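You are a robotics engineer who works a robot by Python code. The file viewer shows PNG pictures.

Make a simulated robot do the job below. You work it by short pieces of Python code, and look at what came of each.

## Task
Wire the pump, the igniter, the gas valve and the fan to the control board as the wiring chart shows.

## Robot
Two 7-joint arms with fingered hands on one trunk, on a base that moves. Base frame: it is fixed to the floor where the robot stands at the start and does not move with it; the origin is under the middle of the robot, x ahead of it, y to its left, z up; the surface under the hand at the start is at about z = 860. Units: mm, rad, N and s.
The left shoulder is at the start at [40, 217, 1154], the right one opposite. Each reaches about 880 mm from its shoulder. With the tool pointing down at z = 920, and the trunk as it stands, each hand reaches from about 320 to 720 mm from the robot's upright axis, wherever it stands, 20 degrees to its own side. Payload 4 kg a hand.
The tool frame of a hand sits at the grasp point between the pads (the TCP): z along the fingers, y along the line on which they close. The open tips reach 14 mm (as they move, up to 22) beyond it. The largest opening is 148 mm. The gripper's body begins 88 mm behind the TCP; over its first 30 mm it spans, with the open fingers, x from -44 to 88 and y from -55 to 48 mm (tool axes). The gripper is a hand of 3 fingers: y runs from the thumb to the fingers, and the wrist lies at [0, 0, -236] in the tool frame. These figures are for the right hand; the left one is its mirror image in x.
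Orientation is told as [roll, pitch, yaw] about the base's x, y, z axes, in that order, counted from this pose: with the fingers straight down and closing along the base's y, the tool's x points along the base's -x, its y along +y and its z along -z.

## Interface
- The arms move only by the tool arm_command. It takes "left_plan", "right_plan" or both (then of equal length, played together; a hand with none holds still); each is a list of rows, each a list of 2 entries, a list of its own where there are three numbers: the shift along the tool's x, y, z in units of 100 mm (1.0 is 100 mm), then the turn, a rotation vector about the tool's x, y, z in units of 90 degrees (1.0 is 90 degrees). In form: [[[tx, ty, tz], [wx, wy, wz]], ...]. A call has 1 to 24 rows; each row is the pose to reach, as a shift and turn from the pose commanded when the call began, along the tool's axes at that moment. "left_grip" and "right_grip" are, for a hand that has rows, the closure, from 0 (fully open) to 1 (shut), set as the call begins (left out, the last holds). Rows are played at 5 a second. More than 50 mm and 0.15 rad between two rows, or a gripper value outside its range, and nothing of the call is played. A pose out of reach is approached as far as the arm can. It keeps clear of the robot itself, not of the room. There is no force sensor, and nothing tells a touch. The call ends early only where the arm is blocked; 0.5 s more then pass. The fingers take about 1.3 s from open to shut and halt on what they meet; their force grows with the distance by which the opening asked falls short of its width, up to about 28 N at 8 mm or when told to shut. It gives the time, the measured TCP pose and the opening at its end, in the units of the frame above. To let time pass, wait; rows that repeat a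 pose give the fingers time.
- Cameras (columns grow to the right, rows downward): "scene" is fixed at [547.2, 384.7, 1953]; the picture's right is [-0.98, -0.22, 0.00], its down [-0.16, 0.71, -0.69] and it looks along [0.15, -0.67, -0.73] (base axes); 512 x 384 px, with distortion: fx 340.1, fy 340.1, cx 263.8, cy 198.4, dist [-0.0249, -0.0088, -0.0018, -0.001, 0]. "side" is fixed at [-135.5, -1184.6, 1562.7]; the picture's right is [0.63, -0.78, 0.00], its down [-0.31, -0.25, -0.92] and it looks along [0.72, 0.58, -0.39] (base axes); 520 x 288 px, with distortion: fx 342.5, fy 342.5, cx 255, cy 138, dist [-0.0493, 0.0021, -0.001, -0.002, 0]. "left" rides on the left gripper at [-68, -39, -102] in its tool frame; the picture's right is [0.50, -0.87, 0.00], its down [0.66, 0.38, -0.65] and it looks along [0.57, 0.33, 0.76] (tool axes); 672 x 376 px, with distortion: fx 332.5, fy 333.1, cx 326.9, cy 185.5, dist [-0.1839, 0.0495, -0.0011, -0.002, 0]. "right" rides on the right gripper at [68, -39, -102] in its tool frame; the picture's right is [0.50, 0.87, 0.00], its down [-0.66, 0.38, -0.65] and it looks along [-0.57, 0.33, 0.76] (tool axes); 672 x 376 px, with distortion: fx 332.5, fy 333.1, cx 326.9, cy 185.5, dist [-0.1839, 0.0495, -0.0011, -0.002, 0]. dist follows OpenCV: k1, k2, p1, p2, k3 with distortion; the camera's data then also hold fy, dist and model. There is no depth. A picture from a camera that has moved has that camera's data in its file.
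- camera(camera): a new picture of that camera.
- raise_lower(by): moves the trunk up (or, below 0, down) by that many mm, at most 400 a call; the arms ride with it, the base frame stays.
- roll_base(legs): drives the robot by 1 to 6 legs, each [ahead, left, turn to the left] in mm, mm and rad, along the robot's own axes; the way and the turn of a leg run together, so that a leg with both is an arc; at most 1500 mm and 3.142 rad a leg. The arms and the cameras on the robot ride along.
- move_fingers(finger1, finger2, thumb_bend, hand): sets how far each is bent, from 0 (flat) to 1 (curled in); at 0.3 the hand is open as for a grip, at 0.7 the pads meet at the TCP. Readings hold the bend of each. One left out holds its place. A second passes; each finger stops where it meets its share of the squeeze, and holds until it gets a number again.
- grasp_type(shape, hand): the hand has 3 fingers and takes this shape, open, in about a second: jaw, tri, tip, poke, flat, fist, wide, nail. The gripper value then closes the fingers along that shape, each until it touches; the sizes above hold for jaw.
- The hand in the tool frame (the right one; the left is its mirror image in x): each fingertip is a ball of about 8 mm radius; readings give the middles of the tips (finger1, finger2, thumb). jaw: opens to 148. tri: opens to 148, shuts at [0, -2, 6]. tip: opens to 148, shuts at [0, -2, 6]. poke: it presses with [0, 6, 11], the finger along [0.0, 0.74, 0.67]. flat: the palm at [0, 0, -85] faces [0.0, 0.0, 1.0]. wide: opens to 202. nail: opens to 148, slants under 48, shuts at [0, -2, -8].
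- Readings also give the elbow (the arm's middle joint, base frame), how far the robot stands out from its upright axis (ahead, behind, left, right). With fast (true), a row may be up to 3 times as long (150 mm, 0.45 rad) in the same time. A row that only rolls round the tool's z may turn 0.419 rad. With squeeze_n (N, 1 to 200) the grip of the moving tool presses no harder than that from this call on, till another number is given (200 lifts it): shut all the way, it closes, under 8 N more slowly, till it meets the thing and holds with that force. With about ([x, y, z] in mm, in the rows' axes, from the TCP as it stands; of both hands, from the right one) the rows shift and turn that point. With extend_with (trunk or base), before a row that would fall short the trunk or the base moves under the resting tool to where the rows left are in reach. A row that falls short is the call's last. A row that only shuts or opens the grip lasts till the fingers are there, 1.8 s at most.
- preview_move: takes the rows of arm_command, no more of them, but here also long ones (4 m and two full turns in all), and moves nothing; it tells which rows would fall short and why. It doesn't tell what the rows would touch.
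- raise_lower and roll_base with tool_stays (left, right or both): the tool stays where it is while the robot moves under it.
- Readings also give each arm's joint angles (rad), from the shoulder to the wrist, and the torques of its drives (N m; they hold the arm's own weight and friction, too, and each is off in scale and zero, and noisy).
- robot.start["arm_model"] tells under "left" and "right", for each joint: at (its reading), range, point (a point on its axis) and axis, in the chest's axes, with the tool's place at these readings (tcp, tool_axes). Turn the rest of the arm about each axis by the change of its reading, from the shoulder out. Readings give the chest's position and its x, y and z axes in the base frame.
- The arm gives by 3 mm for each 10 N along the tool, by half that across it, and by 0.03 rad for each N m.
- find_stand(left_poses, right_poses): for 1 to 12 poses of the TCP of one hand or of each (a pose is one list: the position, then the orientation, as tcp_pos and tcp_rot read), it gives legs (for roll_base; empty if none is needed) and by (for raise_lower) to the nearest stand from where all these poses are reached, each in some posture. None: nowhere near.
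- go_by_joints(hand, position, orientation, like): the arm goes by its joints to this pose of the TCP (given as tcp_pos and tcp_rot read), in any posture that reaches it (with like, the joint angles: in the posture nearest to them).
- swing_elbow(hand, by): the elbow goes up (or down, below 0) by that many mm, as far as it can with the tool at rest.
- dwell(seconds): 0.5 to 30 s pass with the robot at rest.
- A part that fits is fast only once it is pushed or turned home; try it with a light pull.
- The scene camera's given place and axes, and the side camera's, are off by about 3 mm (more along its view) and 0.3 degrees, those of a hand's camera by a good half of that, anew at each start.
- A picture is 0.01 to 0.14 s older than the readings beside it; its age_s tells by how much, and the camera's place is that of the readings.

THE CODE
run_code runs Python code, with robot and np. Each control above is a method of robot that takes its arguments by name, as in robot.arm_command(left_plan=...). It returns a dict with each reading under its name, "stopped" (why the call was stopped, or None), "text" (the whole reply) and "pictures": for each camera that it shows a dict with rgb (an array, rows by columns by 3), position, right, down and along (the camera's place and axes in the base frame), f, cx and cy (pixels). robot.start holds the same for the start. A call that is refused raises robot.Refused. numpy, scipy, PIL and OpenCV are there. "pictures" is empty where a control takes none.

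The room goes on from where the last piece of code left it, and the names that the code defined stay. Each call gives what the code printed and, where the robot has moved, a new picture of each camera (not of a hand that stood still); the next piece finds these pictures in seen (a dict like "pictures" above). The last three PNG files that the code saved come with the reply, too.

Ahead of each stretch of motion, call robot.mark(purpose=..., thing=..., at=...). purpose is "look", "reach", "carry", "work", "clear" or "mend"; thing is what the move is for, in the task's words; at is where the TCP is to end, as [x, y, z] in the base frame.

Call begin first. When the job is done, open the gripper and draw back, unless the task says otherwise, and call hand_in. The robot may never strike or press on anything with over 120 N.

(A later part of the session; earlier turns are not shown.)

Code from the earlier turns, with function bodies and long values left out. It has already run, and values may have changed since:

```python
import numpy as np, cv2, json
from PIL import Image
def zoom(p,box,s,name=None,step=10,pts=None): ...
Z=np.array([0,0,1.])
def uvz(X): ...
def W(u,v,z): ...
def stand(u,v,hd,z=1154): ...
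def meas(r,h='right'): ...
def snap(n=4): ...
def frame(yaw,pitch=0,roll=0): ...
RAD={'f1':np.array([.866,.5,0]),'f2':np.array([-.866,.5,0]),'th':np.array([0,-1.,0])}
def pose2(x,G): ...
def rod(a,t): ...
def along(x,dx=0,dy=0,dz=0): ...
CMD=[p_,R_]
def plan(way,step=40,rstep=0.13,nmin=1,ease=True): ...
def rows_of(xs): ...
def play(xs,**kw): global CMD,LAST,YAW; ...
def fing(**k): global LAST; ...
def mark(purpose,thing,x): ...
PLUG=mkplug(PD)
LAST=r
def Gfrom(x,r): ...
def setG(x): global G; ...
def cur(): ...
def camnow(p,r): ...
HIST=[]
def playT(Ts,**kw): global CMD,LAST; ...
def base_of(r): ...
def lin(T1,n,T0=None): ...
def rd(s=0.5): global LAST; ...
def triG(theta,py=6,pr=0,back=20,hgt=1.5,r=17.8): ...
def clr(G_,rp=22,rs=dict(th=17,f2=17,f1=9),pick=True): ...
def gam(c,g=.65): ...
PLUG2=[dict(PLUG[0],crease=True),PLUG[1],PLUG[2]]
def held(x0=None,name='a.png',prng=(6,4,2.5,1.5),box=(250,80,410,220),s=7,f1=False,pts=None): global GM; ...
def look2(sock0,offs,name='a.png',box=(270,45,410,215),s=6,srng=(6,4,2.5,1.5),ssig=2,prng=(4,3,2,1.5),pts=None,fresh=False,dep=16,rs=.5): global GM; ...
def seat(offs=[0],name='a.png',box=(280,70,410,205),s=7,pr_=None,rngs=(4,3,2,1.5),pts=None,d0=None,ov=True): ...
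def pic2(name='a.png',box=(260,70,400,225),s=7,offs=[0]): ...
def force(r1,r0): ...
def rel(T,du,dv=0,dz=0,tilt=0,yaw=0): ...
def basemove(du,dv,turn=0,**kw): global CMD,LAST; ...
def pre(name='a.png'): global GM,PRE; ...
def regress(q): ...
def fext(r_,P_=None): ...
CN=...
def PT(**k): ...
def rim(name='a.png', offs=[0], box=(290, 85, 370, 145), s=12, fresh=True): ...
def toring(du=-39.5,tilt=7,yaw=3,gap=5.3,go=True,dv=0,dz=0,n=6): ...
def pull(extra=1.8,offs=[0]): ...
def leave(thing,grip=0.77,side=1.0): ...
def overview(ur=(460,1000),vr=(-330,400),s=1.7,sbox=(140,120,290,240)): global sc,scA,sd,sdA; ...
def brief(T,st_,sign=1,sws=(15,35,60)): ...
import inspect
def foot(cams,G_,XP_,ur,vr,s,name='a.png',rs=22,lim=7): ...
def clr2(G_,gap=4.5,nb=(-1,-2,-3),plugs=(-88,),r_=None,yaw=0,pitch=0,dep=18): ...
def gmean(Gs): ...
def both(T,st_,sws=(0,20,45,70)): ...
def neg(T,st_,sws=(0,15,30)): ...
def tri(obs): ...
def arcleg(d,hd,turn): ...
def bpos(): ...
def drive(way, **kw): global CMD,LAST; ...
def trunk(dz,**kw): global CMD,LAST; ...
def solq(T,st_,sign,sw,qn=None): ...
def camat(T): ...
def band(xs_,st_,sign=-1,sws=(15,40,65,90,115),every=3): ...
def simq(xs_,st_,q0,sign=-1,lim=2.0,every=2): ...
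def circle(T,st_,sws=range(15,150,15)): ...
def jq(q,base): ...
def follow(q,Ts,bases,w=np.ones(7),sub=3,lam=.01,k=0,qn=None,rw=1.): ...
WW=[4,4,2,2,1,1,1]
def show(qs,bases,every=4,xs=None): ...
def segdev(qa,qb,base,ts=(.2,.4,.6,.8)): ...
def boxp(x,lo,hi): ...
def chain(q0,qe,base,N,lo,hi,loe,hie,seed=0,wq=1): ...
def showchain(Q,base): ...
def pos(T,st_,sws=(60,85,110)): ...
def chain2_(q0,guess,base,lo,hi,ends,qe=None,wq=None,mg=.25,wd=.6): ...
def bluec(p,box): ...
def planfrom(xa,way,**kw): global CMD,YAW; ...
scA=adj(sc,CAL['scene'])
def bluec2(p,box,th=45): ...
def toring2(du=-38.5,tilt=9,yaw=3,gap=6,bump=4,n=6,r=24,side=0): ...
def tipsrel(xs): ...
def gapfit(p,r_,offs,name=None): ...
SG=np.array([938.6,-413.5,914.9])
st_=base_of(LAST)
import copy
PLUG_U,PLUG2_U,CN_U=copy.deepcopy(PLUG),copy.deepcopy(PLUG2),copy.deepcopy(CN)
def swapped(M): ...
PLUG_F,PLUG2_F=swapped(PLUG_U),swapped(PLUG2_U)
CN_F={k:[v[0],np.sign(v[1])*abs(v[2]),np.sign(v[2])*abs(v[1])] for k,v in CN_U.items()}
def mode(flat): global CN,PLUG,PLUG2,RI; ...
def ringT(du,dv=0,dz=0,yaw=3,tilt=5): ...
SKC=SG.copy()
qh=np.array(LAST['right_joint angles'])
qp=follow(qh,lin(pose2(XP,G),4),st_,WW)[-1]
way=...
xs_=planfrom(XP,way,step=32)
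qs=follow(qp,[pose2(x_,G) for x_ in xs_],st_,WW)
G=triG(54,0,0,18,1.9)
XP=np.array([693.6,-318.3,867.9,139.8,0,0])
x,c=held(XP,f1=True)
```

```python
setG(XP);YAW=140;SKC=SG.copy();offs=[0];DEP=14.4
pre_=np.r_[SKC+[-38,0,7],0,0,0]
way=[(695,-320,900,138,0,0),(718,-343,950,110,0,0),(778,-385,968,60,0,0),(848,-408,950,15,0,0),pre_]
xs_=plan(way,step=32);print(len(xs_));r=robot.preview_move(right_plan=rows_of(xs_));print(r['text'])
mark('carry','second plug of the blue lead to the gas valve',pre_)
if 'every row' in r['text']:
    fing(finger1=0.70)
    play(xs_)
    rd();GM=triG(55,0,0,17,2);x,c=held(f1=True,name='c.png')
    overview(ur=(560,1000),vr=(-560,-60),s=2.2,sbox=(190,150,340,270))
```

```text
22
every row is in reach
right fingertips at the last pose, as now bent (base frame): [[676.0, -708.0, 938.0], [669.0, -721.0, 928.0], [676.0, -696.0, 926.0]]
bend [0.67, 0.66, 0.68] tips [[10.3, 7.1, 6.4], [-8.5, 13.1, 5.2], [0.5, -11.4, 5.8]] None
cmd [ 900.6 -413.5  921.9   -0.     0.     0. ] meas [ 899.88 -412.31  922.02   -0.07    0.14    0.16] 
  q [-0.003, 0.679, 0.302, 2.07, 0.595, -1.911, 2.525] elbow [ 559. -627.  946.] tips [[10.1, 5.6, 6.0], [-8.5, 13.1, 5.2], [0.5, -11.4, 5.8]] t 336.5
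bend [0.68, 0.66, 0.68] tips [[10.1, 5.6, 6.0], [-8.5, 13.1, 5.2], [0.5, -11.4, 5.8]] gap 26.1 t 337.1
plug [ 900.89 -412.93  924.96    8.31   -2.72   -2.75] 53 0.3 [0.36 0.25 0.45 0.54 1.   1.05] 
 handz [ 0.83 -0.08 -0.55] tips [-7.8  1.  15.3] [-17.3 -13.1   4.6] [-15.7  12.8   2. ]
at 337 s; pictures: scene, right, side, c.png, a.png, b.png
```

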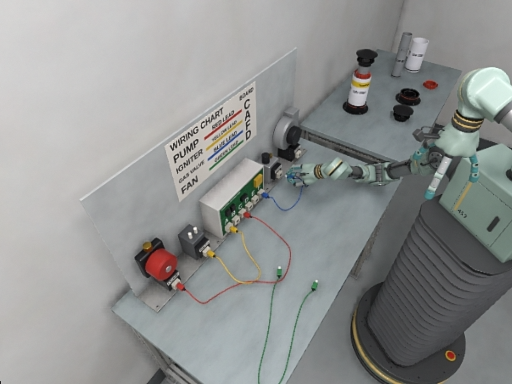

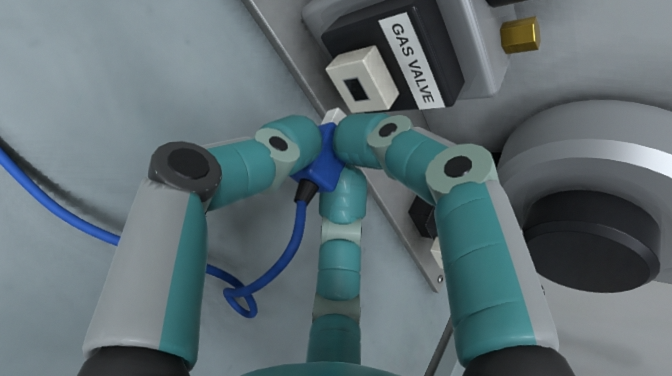

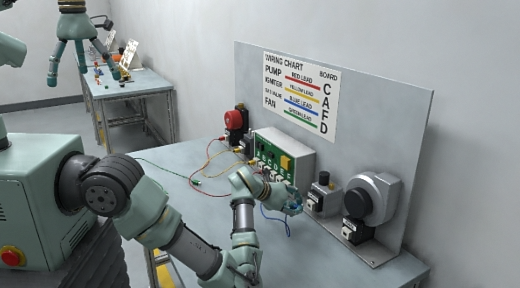

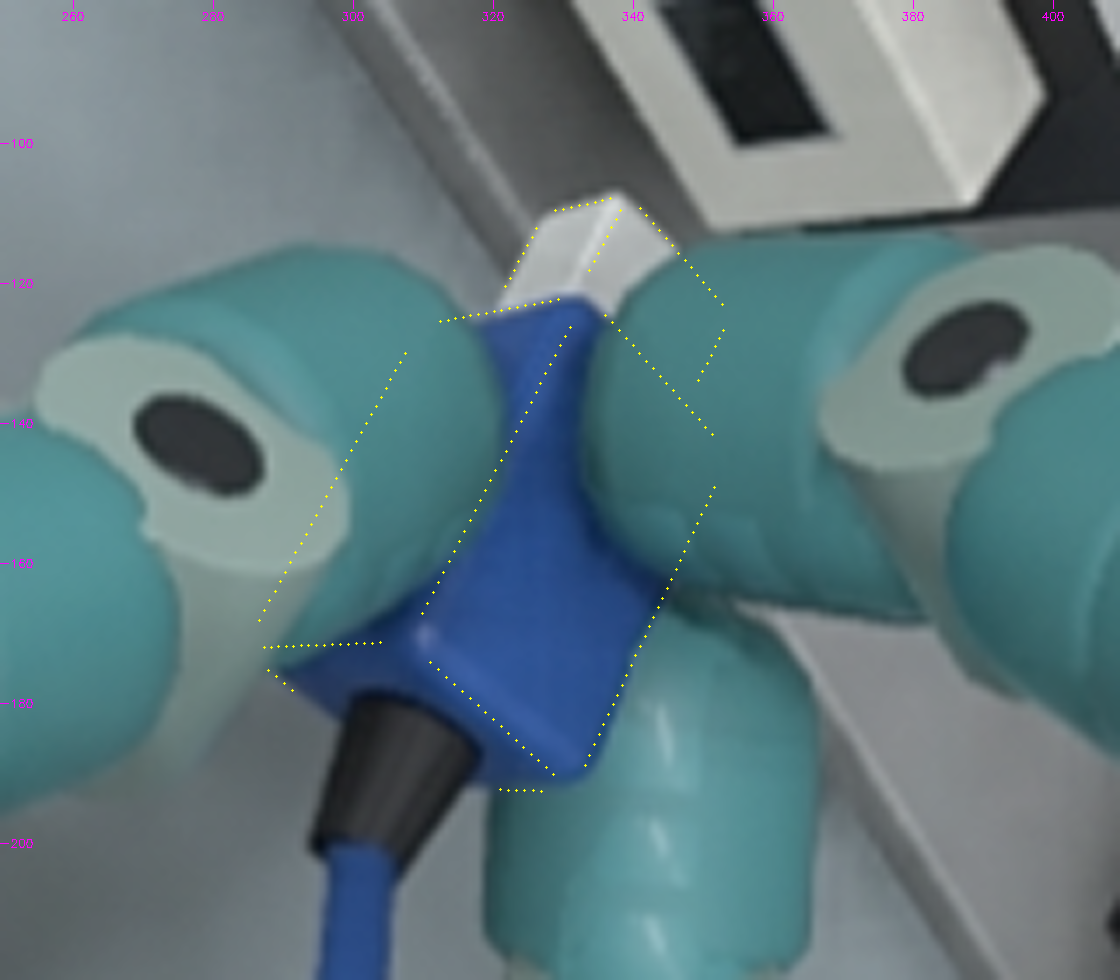

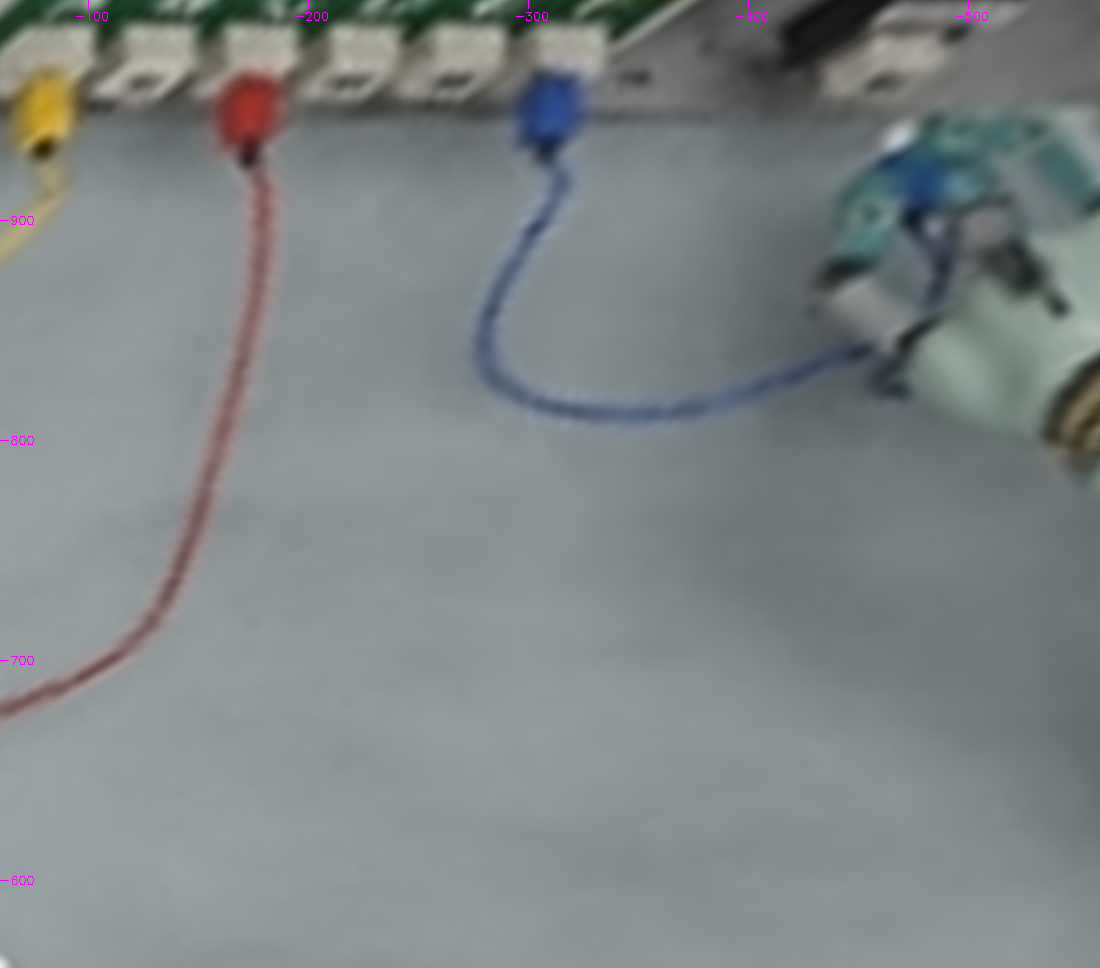

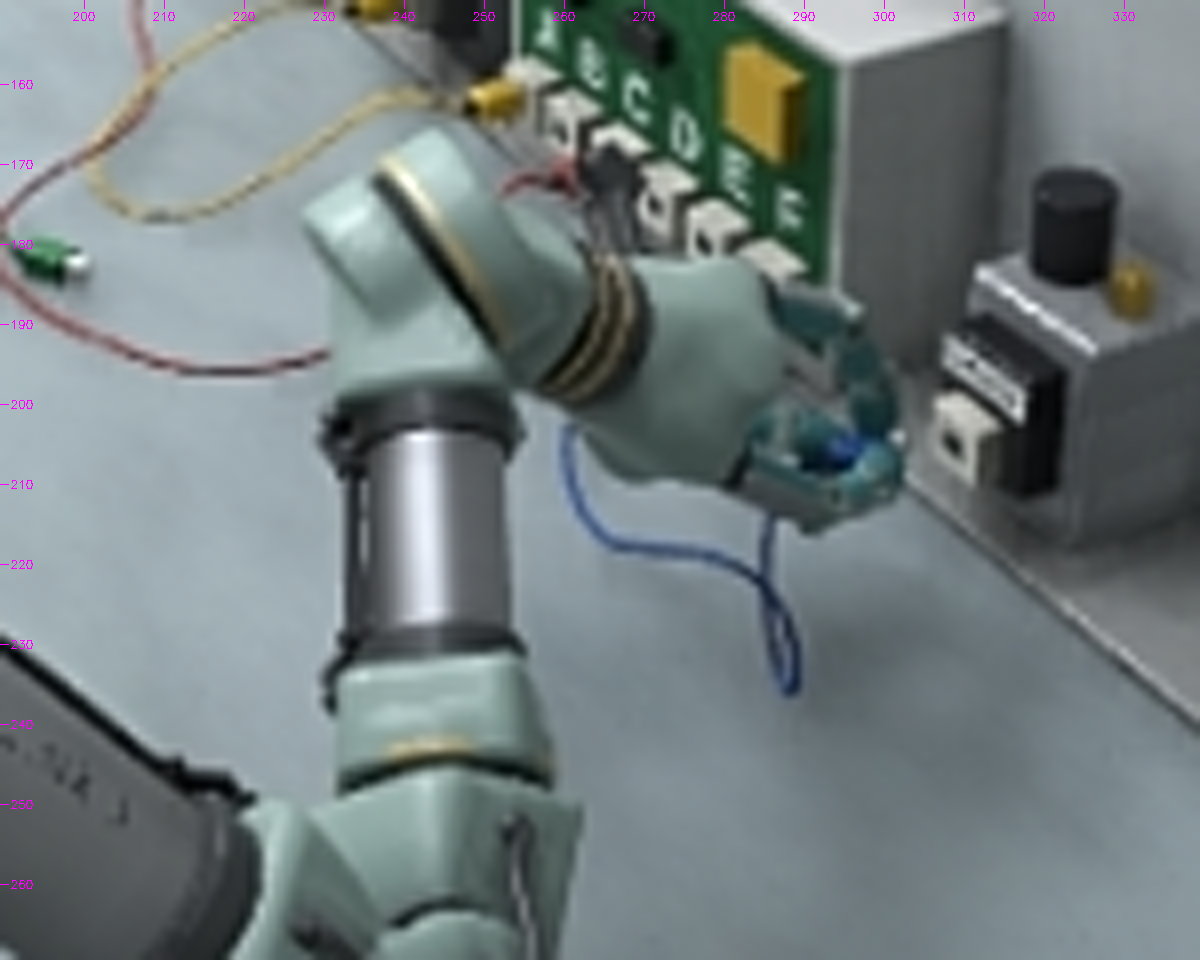

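```python
pts=PT(ttl=(337.6,106.6),tbl=(326.6,110.2),rbl=(288.8,174.9),rtl=(310.2,170.2),rtr=(333.1,190.6),se=(300.2,202.4))
x,xs,c=look2(SKC,offs,ssig=2,rs=.25,dep=DEP,pts=pts,box=(275,35,420,215),s=6,prng=(2,1.5,1.2))
qn=np.array(LAST['right_joint angles']);st_=base_of(LAST);sv=G;G=GM
tgt=np.r_[xs[:3]+[-5,0,0],0,0,0];qi=follow(qn,lin(pose2(tgt,GM),4),st_,WW);show(qi[-1:],st_)
for rl,yw,tl in ((0,3,12),(-25,3,12),(-25,8,16),(-35,8,14)):
    RI=rl;show(follow(qi[-1],lin(ringT(-35,tilt=tl,yaw=yw),6,pose2(tgt,G)),st_,WW)[-1:],st_)
RI=0;G=sv
```

```text
plug [ 900.99 -413.03  925.18    9.07   -4.33   -4.68] 52 0.22 [0.26 0.2  0.34 0.4  0.83 0.52] 
 handz [ 0.85 -0.08 -0.53] tips [-8.3  0.8 14.8] [-17.7 -12.8   3.4] [-15.6  13.2   1.6] 
sock [ 937.92 -414.65  915.01    0.16   -0.04    0.34] 143 0.21 [0.22 0.12 0.19 0.21 0.19 0.22] 
 tip-sock [-27.05   3.2    9.35] face-sock [-36.93   1.62  10.17]
   [ 933. -415.  915.    0.    0.    0.] [ 0.1  0.7  0.2  1.9  0.4 -1.8  2.7] elbow [ 567. -606.  942.] wrist [ 714. -393. 1047.]
   [ 919. -413.  915.   12.   -8.   19.] [-0.2  0.7  0.1  1.9 -0.2 -1.3  2.7] elbow [ 530. -668.  941.] wrist [ 667. -426.  965.]
   [ 919. -412.  915.   24.  -33.   12.] [-0.2  0.8  0.1  1.9 -0.1 -1.4  2.4] elbow [ 549. -679.  960.] wrist [ 667. -426.  965.]
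   [ 919. -411.  914.   29.  -31.    9.] [-0.3  0.8  0.1  2.  -0.  -1.3  2.3] elbow [ 549. -696.  971.] wrist [ 674. -446.  982.]
   [ 918. -410.  914.   33.  -41.    7.] [-0.3  0.8  0.1  2.  -0.1 -1.3  2.2] elbow [ 555. -700.  979.] wrist [ 671. -446.  973.]
at 337 s; pictures: a.png
```

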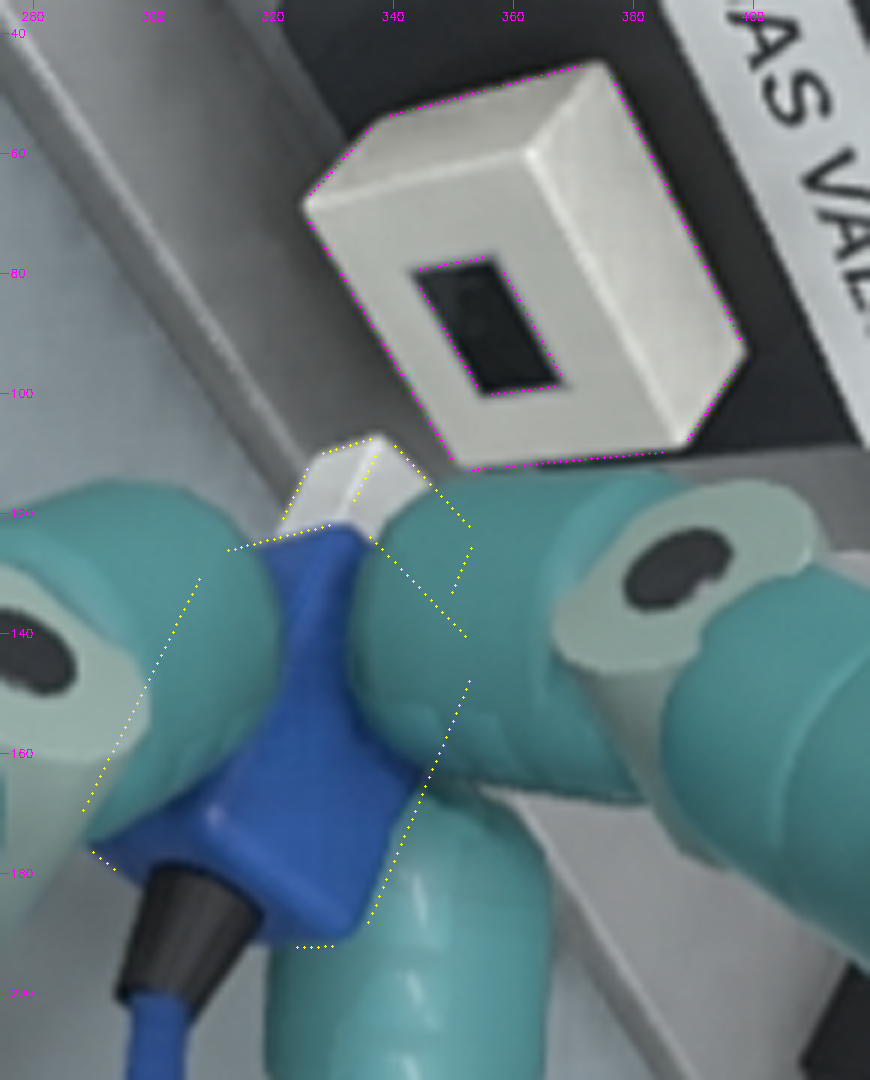

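```python
G=GM;b0=bpos()
for db in [(0,0,0,70),(0,120,0,0),(0,120,0,70),(0,200,0,70)]:
    bs=[stand(*(b0+np.array(db)*t)) for t in np.linspace(0,1,9)[1:]]
    q1=follow(qn,[CMD]*8,bs,WW)[-1];qi=follow(q1,lin(pose2(tgt,GM),4),bs[-1],WW);print(db);show([q1,qi[-1]],bs[-1],1)
    for rl,yw,tl in ((0,3,12),(-20,5,14)):
        RI=rl;show(follow(qi[-1],lin(ringT(-35,tilt=tl,yaw=yw),6,pose2(tgt,G)),bs[-1],WW)[-1:],bs[-1])
RI=0
```

```text
(0, 0, 0, 70)
   [ 902. -414.  925.    9.   -4.   -5.] [-0.1  0.6  0.2  1.9  0.4 -1.6  2.5] elbow [ 541. -640. 1005.] wrist [ 692. -415. 1073.]
   [ 933. -415.  915.    0.    0.   -0.] [ 0.   0.6  0.2  1.8  0.2 -1.6  2.7] elbow [ 547. -611.  999.] wrist [ 714. -393. 1047.]
   [ 919. -413.  915.   12.   -8.   19.] [-0.2  0.6  0.   1.7 -0.4 -1.2  2.8] elbow [ 515. -658.  997.] wrist [ 667. -426.  965.]
   [ 919. -412.  915.   24.  -27.   12.] [-0.2  0.7  0.   1.8 -0.3 -1.2  2.5] elbow [ 531. -673. 1014.] wrist [ 670. -434.  973.]
(0, 120, 0, 0)
   [ 902. -414.  925.    9.   -4.   -5.] [-0.3  0.6  0.7  2.1  0.7 -1.7  2.3] elbow [ 509. -588.  952.] wrist [ 692. -415. 1073.]
   [ 933. -415.  915.    0.    0.    0.] [-0.2  0.6  0.6  2.   0.5 -1.6  2.4] elbow [ 520. -565.  944.] wrist [ 714. -393. 1047.]
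   [ 919. -413.  915.   12.   -8.   19.] [-0.5  0.5  0.6  2.  -0.1 -0.9  2.4] elbow [ 453. -602.  935.] wrist [ 667. -426.  965.]
   [ 919. -412.  915.   24.  -27.   12.] [-0.5  0.6  0.6  2.  -0.1 -1.   2.1] elbow [ 465. -623.  956.] wrist [ 670. -434.  973.]
(0, 120, 0, 70)
   [ 902. -414.  925.    9.   -4.   -5.] [-0.4  0.6  0.6  2.   0.5 -1.4  2.3] elbow [ 489. -600. 1019.] wrist [ 692. -415. 1073.]
   [ 933. -415.  915.    0.    0.   -0.] [-0.3  0.6  0.5  1.8  0.3 -1.3  2.5] elbow [ 502. -569. 1006.] wrist [ 714. -393. 1047.]
   [ 919. -413.  915.   12.   -8.   19.] [-0.4  0.5  0.5  1.8 -0.4 -0.8  2.6] elbow [ 446. -593.  996.] wrist [ 667. -426.  965.]
   [ 919. -412.  915.   24.  -27.   12.] [-0.5  0.6  0.4  1.8 -0.4 -0.8  2.3] elbow [ 461. -614. 1017.] wrist [ 670. -434.  973.]
(0, 200, 0, 70)
   [ 902. -414.  925.    9.   -4.   -5.] [-0.6  0.6  0.8  1.9  0.6 -1.2  2.1] elbow [ 453. -554. 1030.] wrist [ 692. -415. 1073.]
   [ 933. -415.  915.    0.    0.   -0.] [-0.4  0.6  0.7  1.8  0.4 -1.2  2.3] elbow [ 470. -524. 1013.] wrist [ 714. -393. 1047.]
   [ 919. -413.  915.   12.   -8.   19.] [-0.5  0.4  0.7  1.7 -0.3 -0.5  2.3] elbow [ 407. -522.  992.] wrist [ 667. -426.  965.]
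   [ 919. -412.  915.   24.  -27.   12.] [-0.6  0.5  0.7  1.7 -0.3 -0.5  2. ] elbow [ 418. -548. 1014.] wrist [ 670. -434.  973.]
at 337 s; pictures: none, as the robot has not moved
```

```python
SKC=xs[:3].copy();GG=GM
mark('carry','second plug of the blue lead to the gas valve',np.r_[SKC+[-15,0,0],0,0,0])
trunk(70,tool_stays='right');print(LAST['right_joint angles'],uvz(np.array(LAST['right_elbow'])))
G=GM;YAW=9;print(cur())
play(plan([np.r_[SKC+[-24,0,2],2,-1,-1],np.r_[SKC+[-16,0,0],0,0,0]],step=8))
x,xs,c=look2(SKC,offs,fresh=True,ssig=1,rs=.25,dep=DEP,pts=pts,box=(285,50,400,215),s=7,prng=(2,1.5,1.2))
```

```text
trunk None [ 143.06 -438.86   57.21 1291.2 ] tcp [ 883. -413.  934.] t 338.8
[-0.093, 0.67, 0.204, 1.943, 0.407, -1.655, 2.56] [ 544.66 -643.71 1008.1 ]
[ 902.01 -413.17  924.08    9.07   -4.33   -4.68]
cmd [ 921.92 -414.65  915.01    0.     -0.      0.  ] meas [ 921.77 -414.3   914.83    0.06   -0.15   -0.19] 
  q [-0.002, 0.559, 0.209, 1.819, 0.187, -1.588, 2.632] elbow [ 530. -606.  987.] tips [[10.1, 5.6, 6.0], [-8.5, 13.1, 5.2], [0.5, -11.4, 5.8]] t 340.1
bend [0.68, 0.66, 0.68] tips [[10.1, 5.6, 6.0], [-8.5, 13.1, 5.2], [0.5, -11.4, 5.8]] gap 26.1 t 340.6
plug [ 921.5  -414.25  914.53   -0.2    -0.38   -0.57] 53 0.23 [0.25 0.21 0.34 0.37 0.83 0.54] 
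 handz [ 0.85 -0.08 -0.52] tips [-8.4  0.8 14.9] [-17.6 -12.8   3.3] [-15.7  13.2   1.7] 
sock [ 938.27 -414.93  914.29    0.07    0.1     0.25] 96 0.24 [0.25 0.15 0.23 0.21 0.2  0.22] 
 tip-sock [-6.73  0.65  0.14] face-sock [-16.77   0.68   0.24]
at 341 s; pictures: scene, right, left, side, a.png
```

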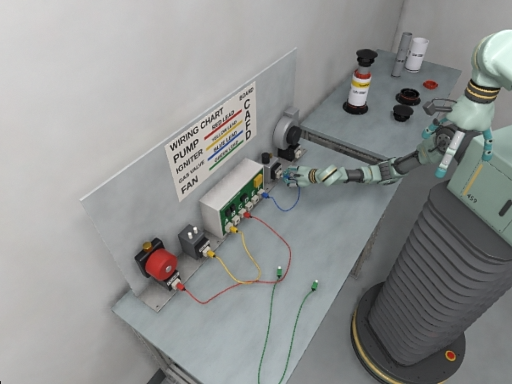

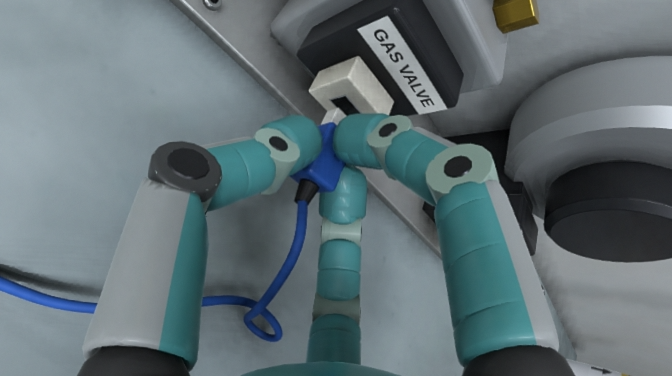

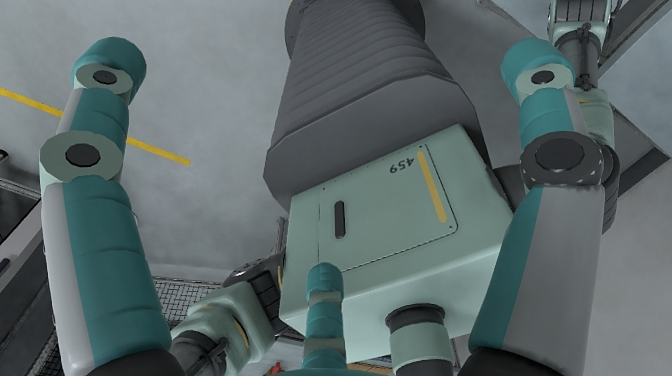

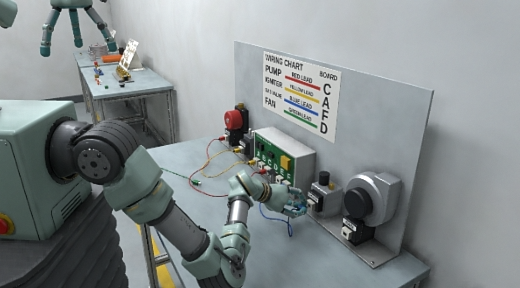

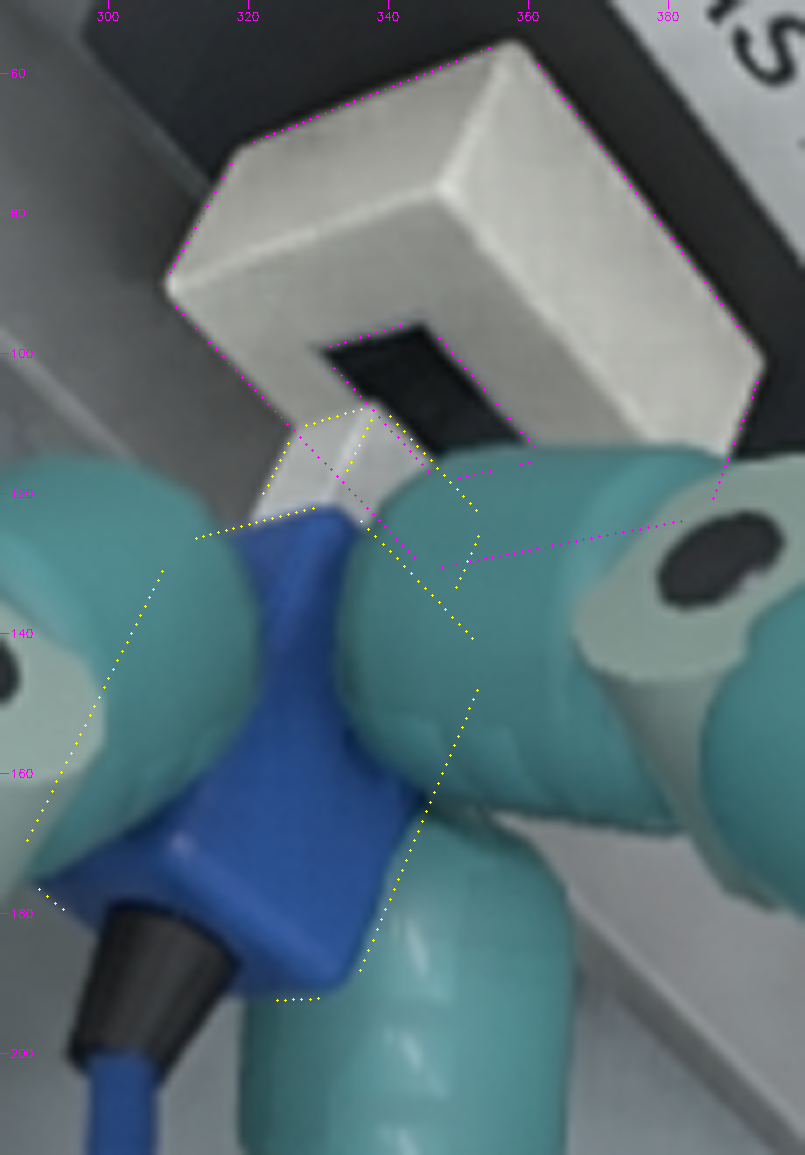

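```python
SKC=xs[:3].copy();GM=gmean([GM,GG])
mark('work','blue plug into the gas valve socket',np.r_[SKC+[-5,0,0],0,0,0])
play([cur()+[2.8,-.4,0,0,.2,.2],cur()+[5.6,-.6,0,0,.3,.4]])
xs=rim(offs=offs,box=(300,75,385,145),s=13)
```

```text
cmd [ 927.52 -415.25  915.01    0.      0.3     0.4 ] meas [ 926.72 -414.69  915.74    0.11    0.11    0.19] 
  q [0.003, 0.567, 0.209, 1.799, 0.182, -1.564, 2.63] elbow [ 532. -603.  991.] tips [[10.1, 5.6, 6.0], [-8.5, 13.1, 5.2], [0.5, -11.4, 5.8]] t 341.5
bend [0.68, 0.66, 0.68] tips [[10.1, 5.6, 6.0], [-8.5, 13.1, 5.2], [0.5, -11.4, 5.8]] gap 26.1 t 342.0
sock [ 937.95 -415.11  914.53] 85 0.24 plug [ 926.79 -414.91  915.69   -0.01   -0.     -0.  ] tip-sock [-1.12  0.19  1.16]
at 342 s; pictures: scene, right, side, a.png
```

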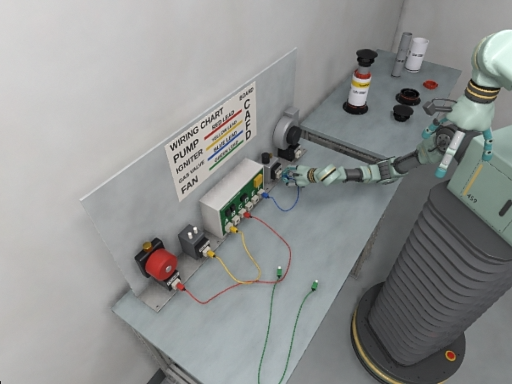

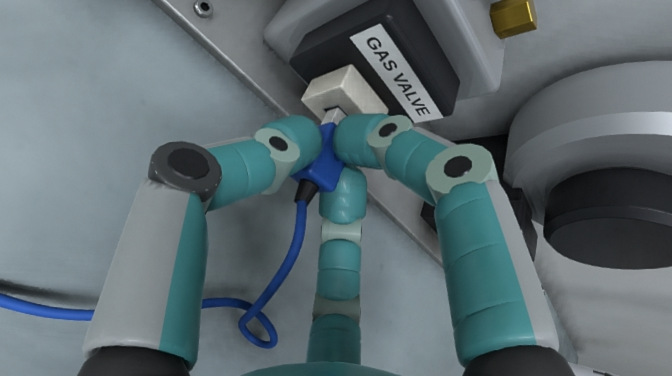

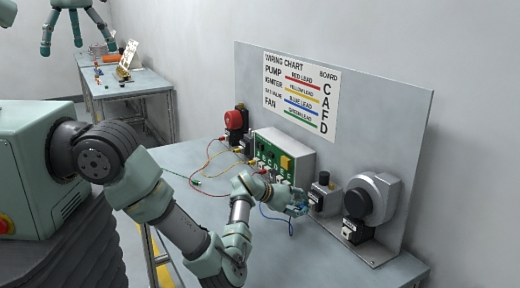

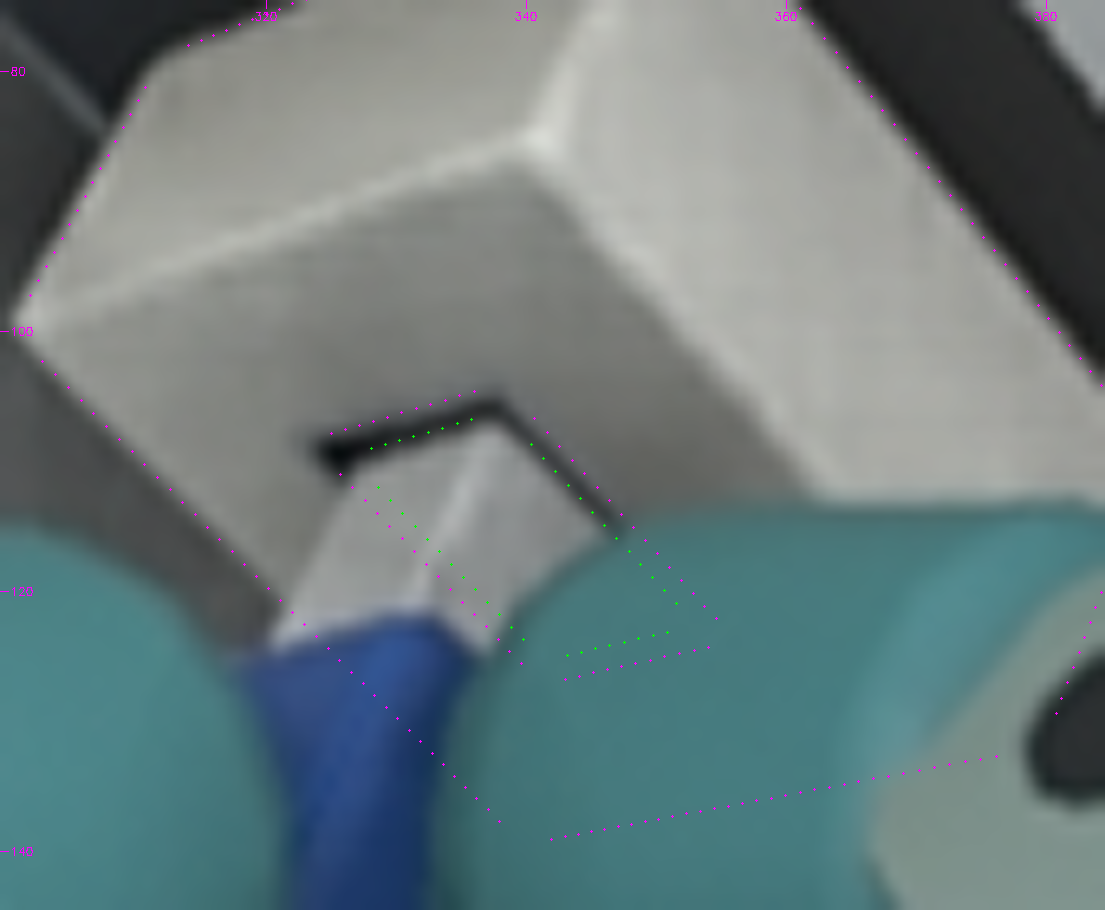

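```python
src=inspect.getsource(seat).replace('0,90,0]','0,RI,0]').replace('0,0,0,90,0.]','0,0,0,RI,0.]');exec(src)
exec(inspect.getsource(pic2).replace('0,90,0]','0,RI,0]'))
R0_=LAST;x0=cur()
play([x0+[.8,-.1,-.6,0,0,0],x0+[2.8,-.1,-.7,0,0,0],x0+[5,-.1,-.7,0,0,0],x0+[7.2,-.1,-.6,0,0,0]])
rd();print('F',force(LAST,R0_),'moved',uvz(meas(LAST)[0]-meas(R0_)[0]))
p,_=snap(5);c=camnow(p,LAST)
ims=[zoom(gam(c,.7),(280,85,375,210),7),zoom(gam(camnow(*HIST[-1][:2]),.7),(280,85,375,210),7)]
Image.fromarray(np.hstack(ims)).save('b.png')
y,xs,Gs=seat(offs=offs,d0=6,pr_=(p,LAST))
```

```text
cmd [ 934.72 -415.35  914.41    0.      0.3     0.4 ] meas [ 931.5  -413.76  915.39    0.22    0.04    0.03] 
  q [0.01, 0.574, 0.209, 1.778, 0.183, -1.548, 2.625] elbow [ 538. -605.  994.] tips [[10.1, 5.6, 6.0], [-8.5, 13.1, 5.2], [-0.4, -10.9, 4.8]] t 343.4
bend [0.68, 0.66, 0.68] tips [[10.1, 5.6, 6.0], [-8.5, 13.1, 5.2], [-0.4, -10.9, 4.8]] gap 25.3 t 343.9
F [ 6.12 -0.37 -1.25] moved [ 4.76  1.   -0.2 ]
sock [ 938.62 -414.16  914.57] 66 0.27 
 gap,dv,dz,yaw,roll,pitch [ 8.68 -0.26  0.18 -6.07  2.02  1.72] 22 0.29 sd [0.71 0.16 0.26 1.52 1.02 3.  ]
 tips [-6.3  0.3 16. ] [-14.5 -14.6   5.3] [-16.5  10.5   2.7]
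at 344 s; pictures: scene, right, side, b.png, a.png
```

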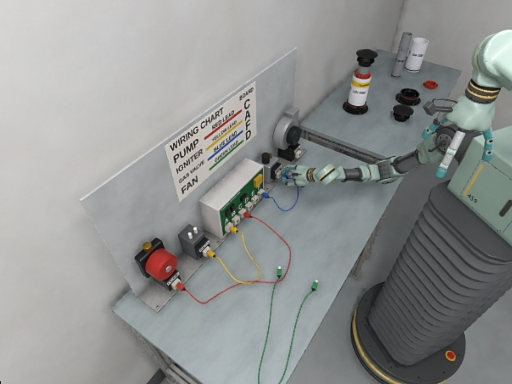

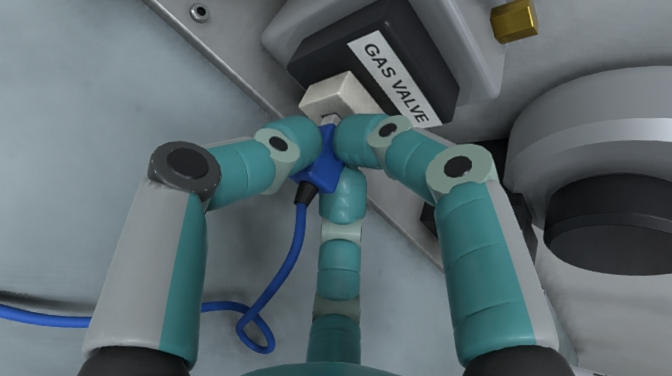

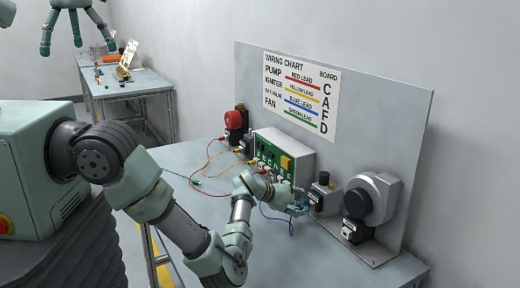

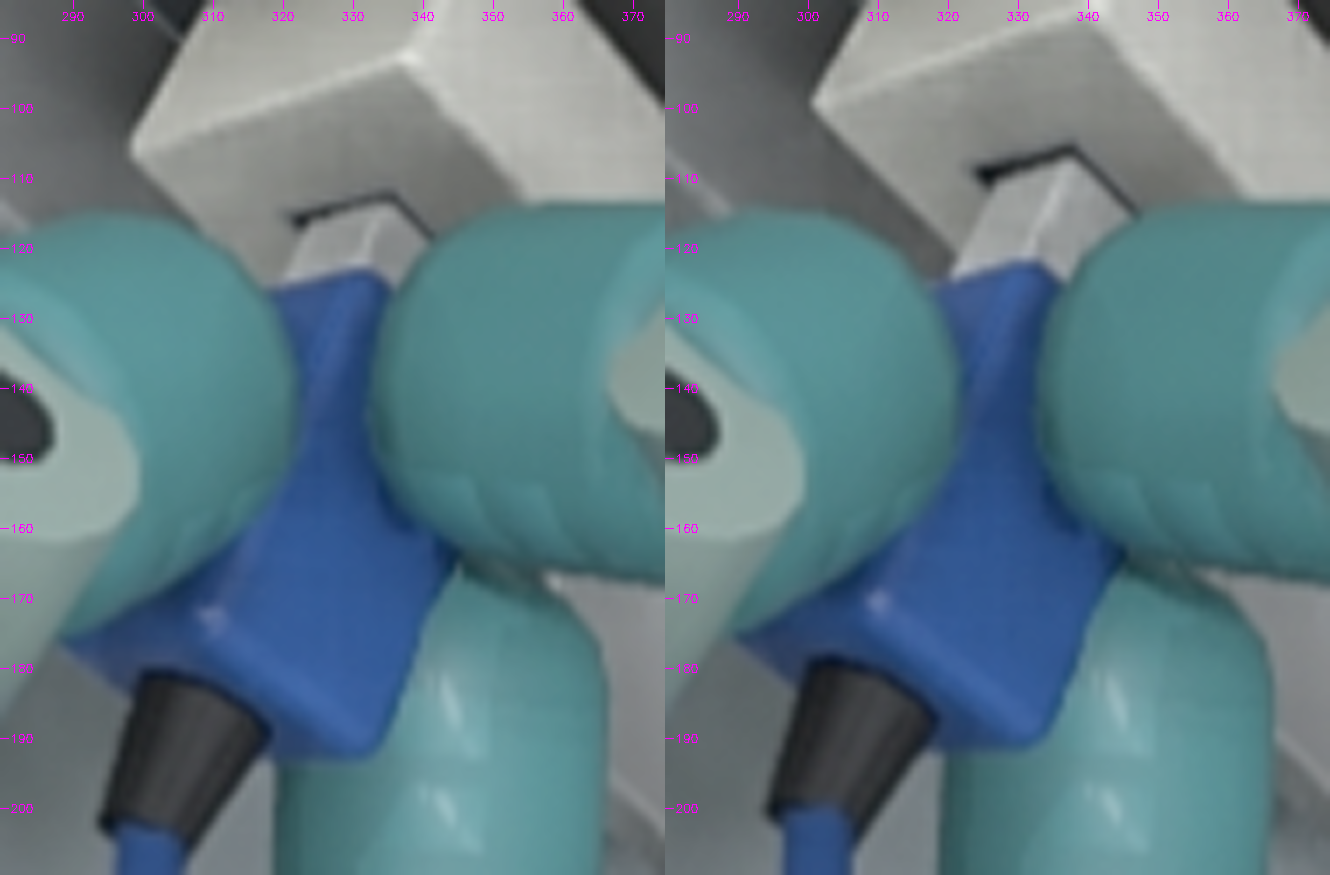

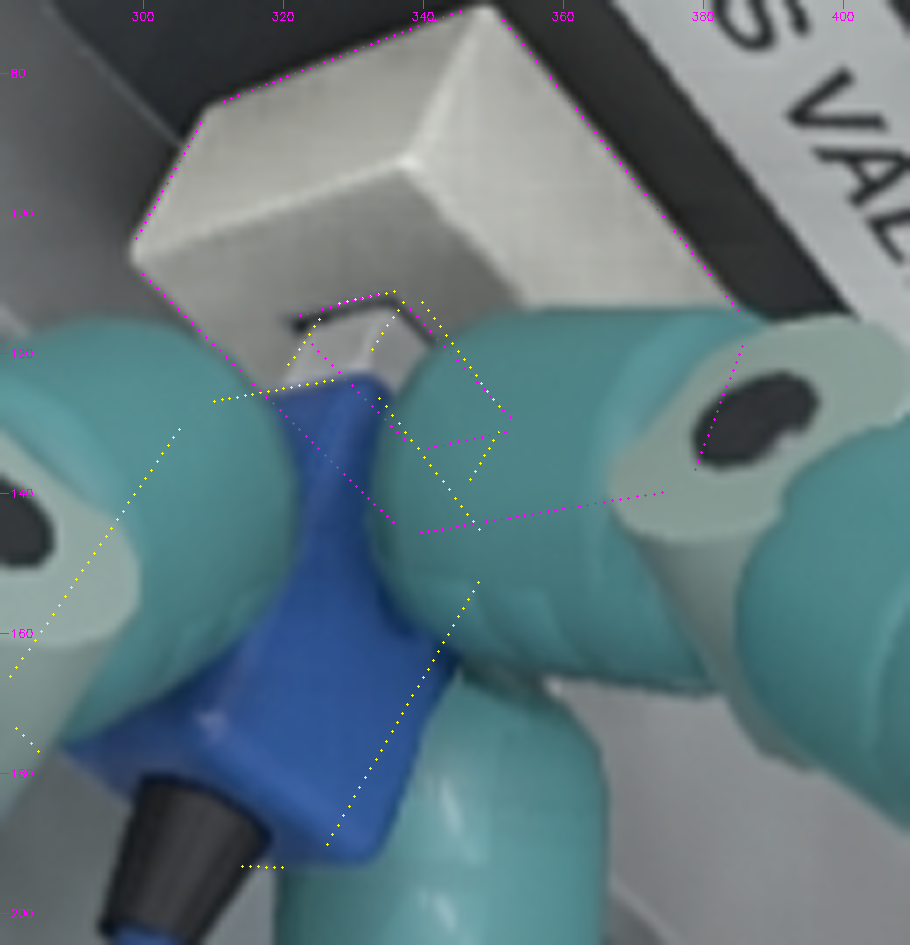

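```python
x1=cur()
play([x1+[1.1,-.3,0,0,0,0],x1+[2.3,-.5,0,0,0,0]])
rd();print('F',force(LAST,R0_),'moved',uvz(meas(LAST)[0]-meas(R0_)[0]))
p,_=snap(5);c=camnow(p,LAST)
ims=[zoom(gam(c,.7),(280,85,375,210),7),zoom(gam(camnow(*HIST[-1][:2]),.7),(280,85,375,210),7)]
Image.fromarray(np.hstack(ims)).save('b.png')
y,xs,Gs=seat(offs=offs,d0=6,pr_=(p,LAST),pts=PT(rbl=(287.5,177),rtl=(309.5,173.5),rtr=(332.3,193),se=(299.5,205.5)),rngs=(1.5,))
```

```text
cmd [ 937.02 -415.85  914.41    0.      0.3     0.4 ] meas [ 932.4  -415.74  914.58    0.3     0.1    -0.02] 
  q [0.012, 0.576, 0.209, 1.773, 0.185, -1.545, 2.621] elbow [ 535. -608.  991.] tips [[10.1, 5.6, 6.0], [-8.5, 13.1, 5.2], [-0.4, -10.9, 4.8]] t 344.6
bend [0.68, 0.66, 0.68] tips [[10.1, 5.6, 6.0], [-8.5, 13.1, 5.2], [-0.4, -10.9, 4.8]] gap 25.3 t 345.1
F [10.62 -0.73 -2.45] moved [ 5.75 -0.97 -1.1 ]
sock [ 937.73 -415.58  914.42] 61 0.22 
 gap,dv,dz,yaw,roll,pitch [ 5.9  -0.1  -0.    1.16  0.66 -0.26] 18 0.11 sd [0.5  0.2  0.26 1.62 1.31 3.09]
 tips [-7.7  1.1 14.9] [-17.2 -12.5   3.6] [-16.   12.7   1.5]
at 345 s; pictures: scene, side, b.png, a.png
```

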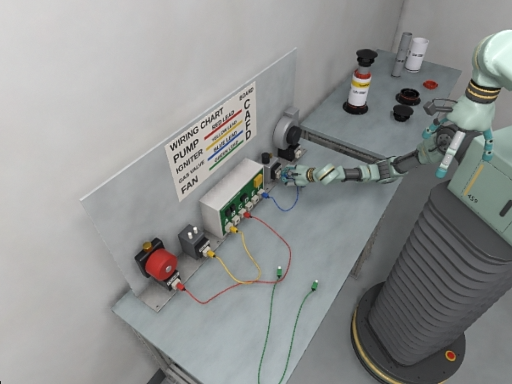

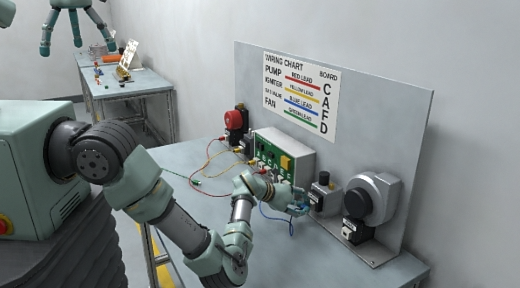

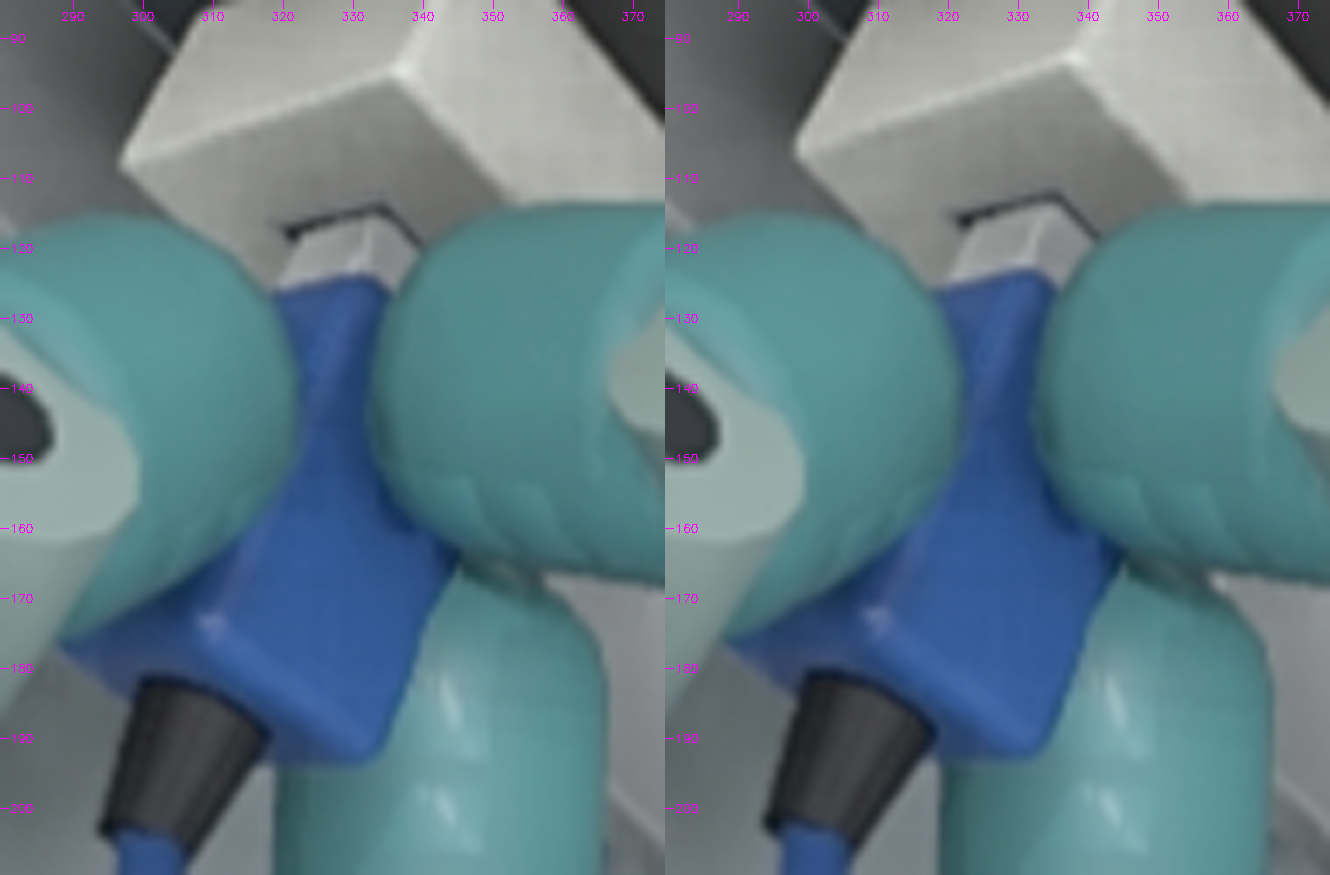

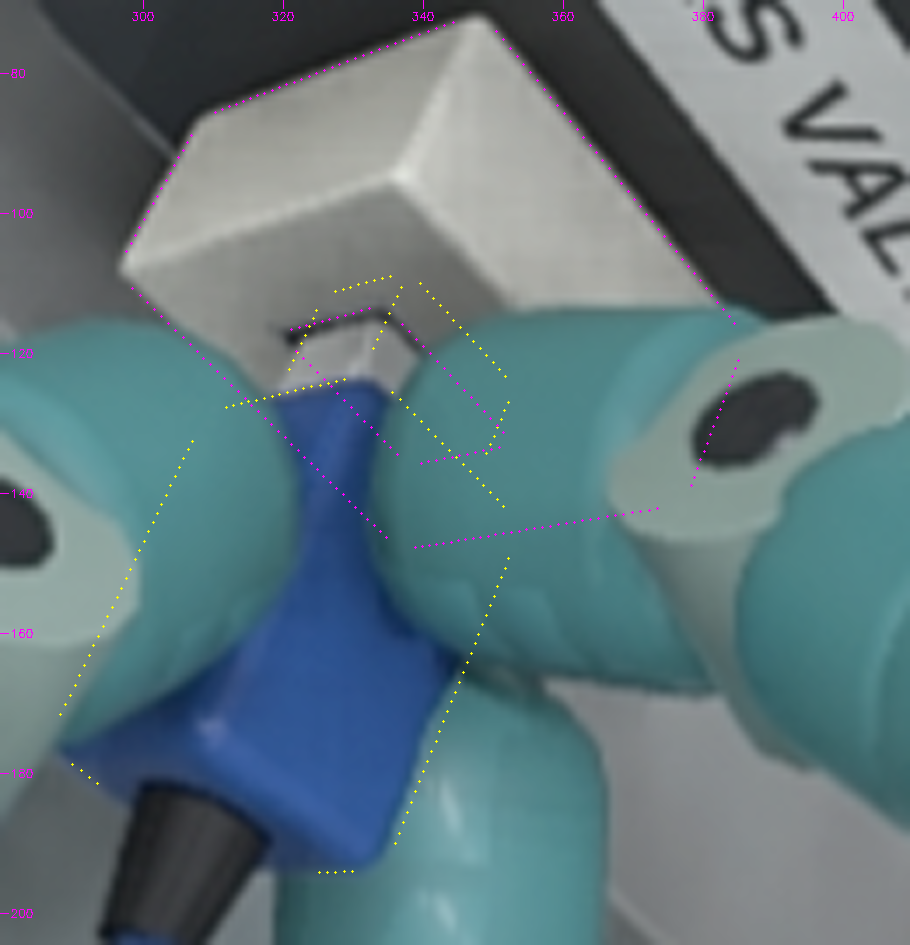

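```python
SKC=np.array([938.1,-414.9,914.5]);print(uvz(CMD[0]-meas(LAST)[0]))
RI=-15;T0,L,Tr=toring2(du=-39.3,tilt=11,yaw=3,gap=5.9,bump=0);RI=0
```

```text
[ 4.45  0.01 -0.3 ]
  plug 1.4 f22 housing 7.1 f12 table 37.8 wrist [ 712. -395. 1046.]
  plug 2.8 f22 housing 9.7 f12 table 37.4 wrist [ 701. -397. 1032.]
  plug 4.1 f22 housing 12.8 f12 table 36.3 wrist [ 691. -401. 1017.]
  plug 5.3 th2 housing 16.3 f12 table 32.3 wrist [ 682. -406. 1003.]
  plug 5.8 th2 housing 20.2 f12 table 28.3 wrist [ 674. -412.  989.]
  plug 7.4 th2 housing 24.3 f12 table 22.9 wrist [ 667. -419.  975.]
  plug 7.6 f12 housing 28.6 f12 table 16.9 wrist [ 662. -427.  961.]
[-0.19  0.61  0.04  1.73 -0.43 -1.18  2.6 ]
at 345 s; pictures: none, as the robot has not moved
```

```python
robot.mark(purpose='work',thing='press the blue plug home in the gas valve',at=Tr[0].round(1).tolist())
playT([T0,T0]+L,right_grip=0.79);print(LAST['right_joint angles'],uvz(np.array(LAST['right_elbow'])).round())
rd();R0_=LAST;c,xs=pic2(offs=offs);tipsrel(xs)
```

```text
cmd-meas [ 0.34  0.64 -0.96] tips [[19.5, 11.5, 6.4], [-20.1, 11.9, 6.1], [0.5, -22.9, 5.9]] tau [4.19, 12.68, 3.64, 6.38, -0.99, -0.15, 0.15] t 347.1
[-0.202, 0.632, 0.028, 1.751, -0.41, -1.21, 2.62] [ 512. -664. 1001.]
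bend [0.62, 0.61, 0.61] tips [[19.5, 11.5, 6.4], [-20.1, 11.9, 6.1], [0.5, -22.9, 5.9]] gap 40.4 t 347.6
sock [ 938.47 -414.65  915.78] 54 0.1
[array([-35.7,   5.1,  20.8]), array([-39.8, -23.5,  -6.3]), array([-44.1,  15.5, -16.2])] centre [-40.   -0.9  -0.7]
at 348 s; pictures: scene, right, side, a.png
```

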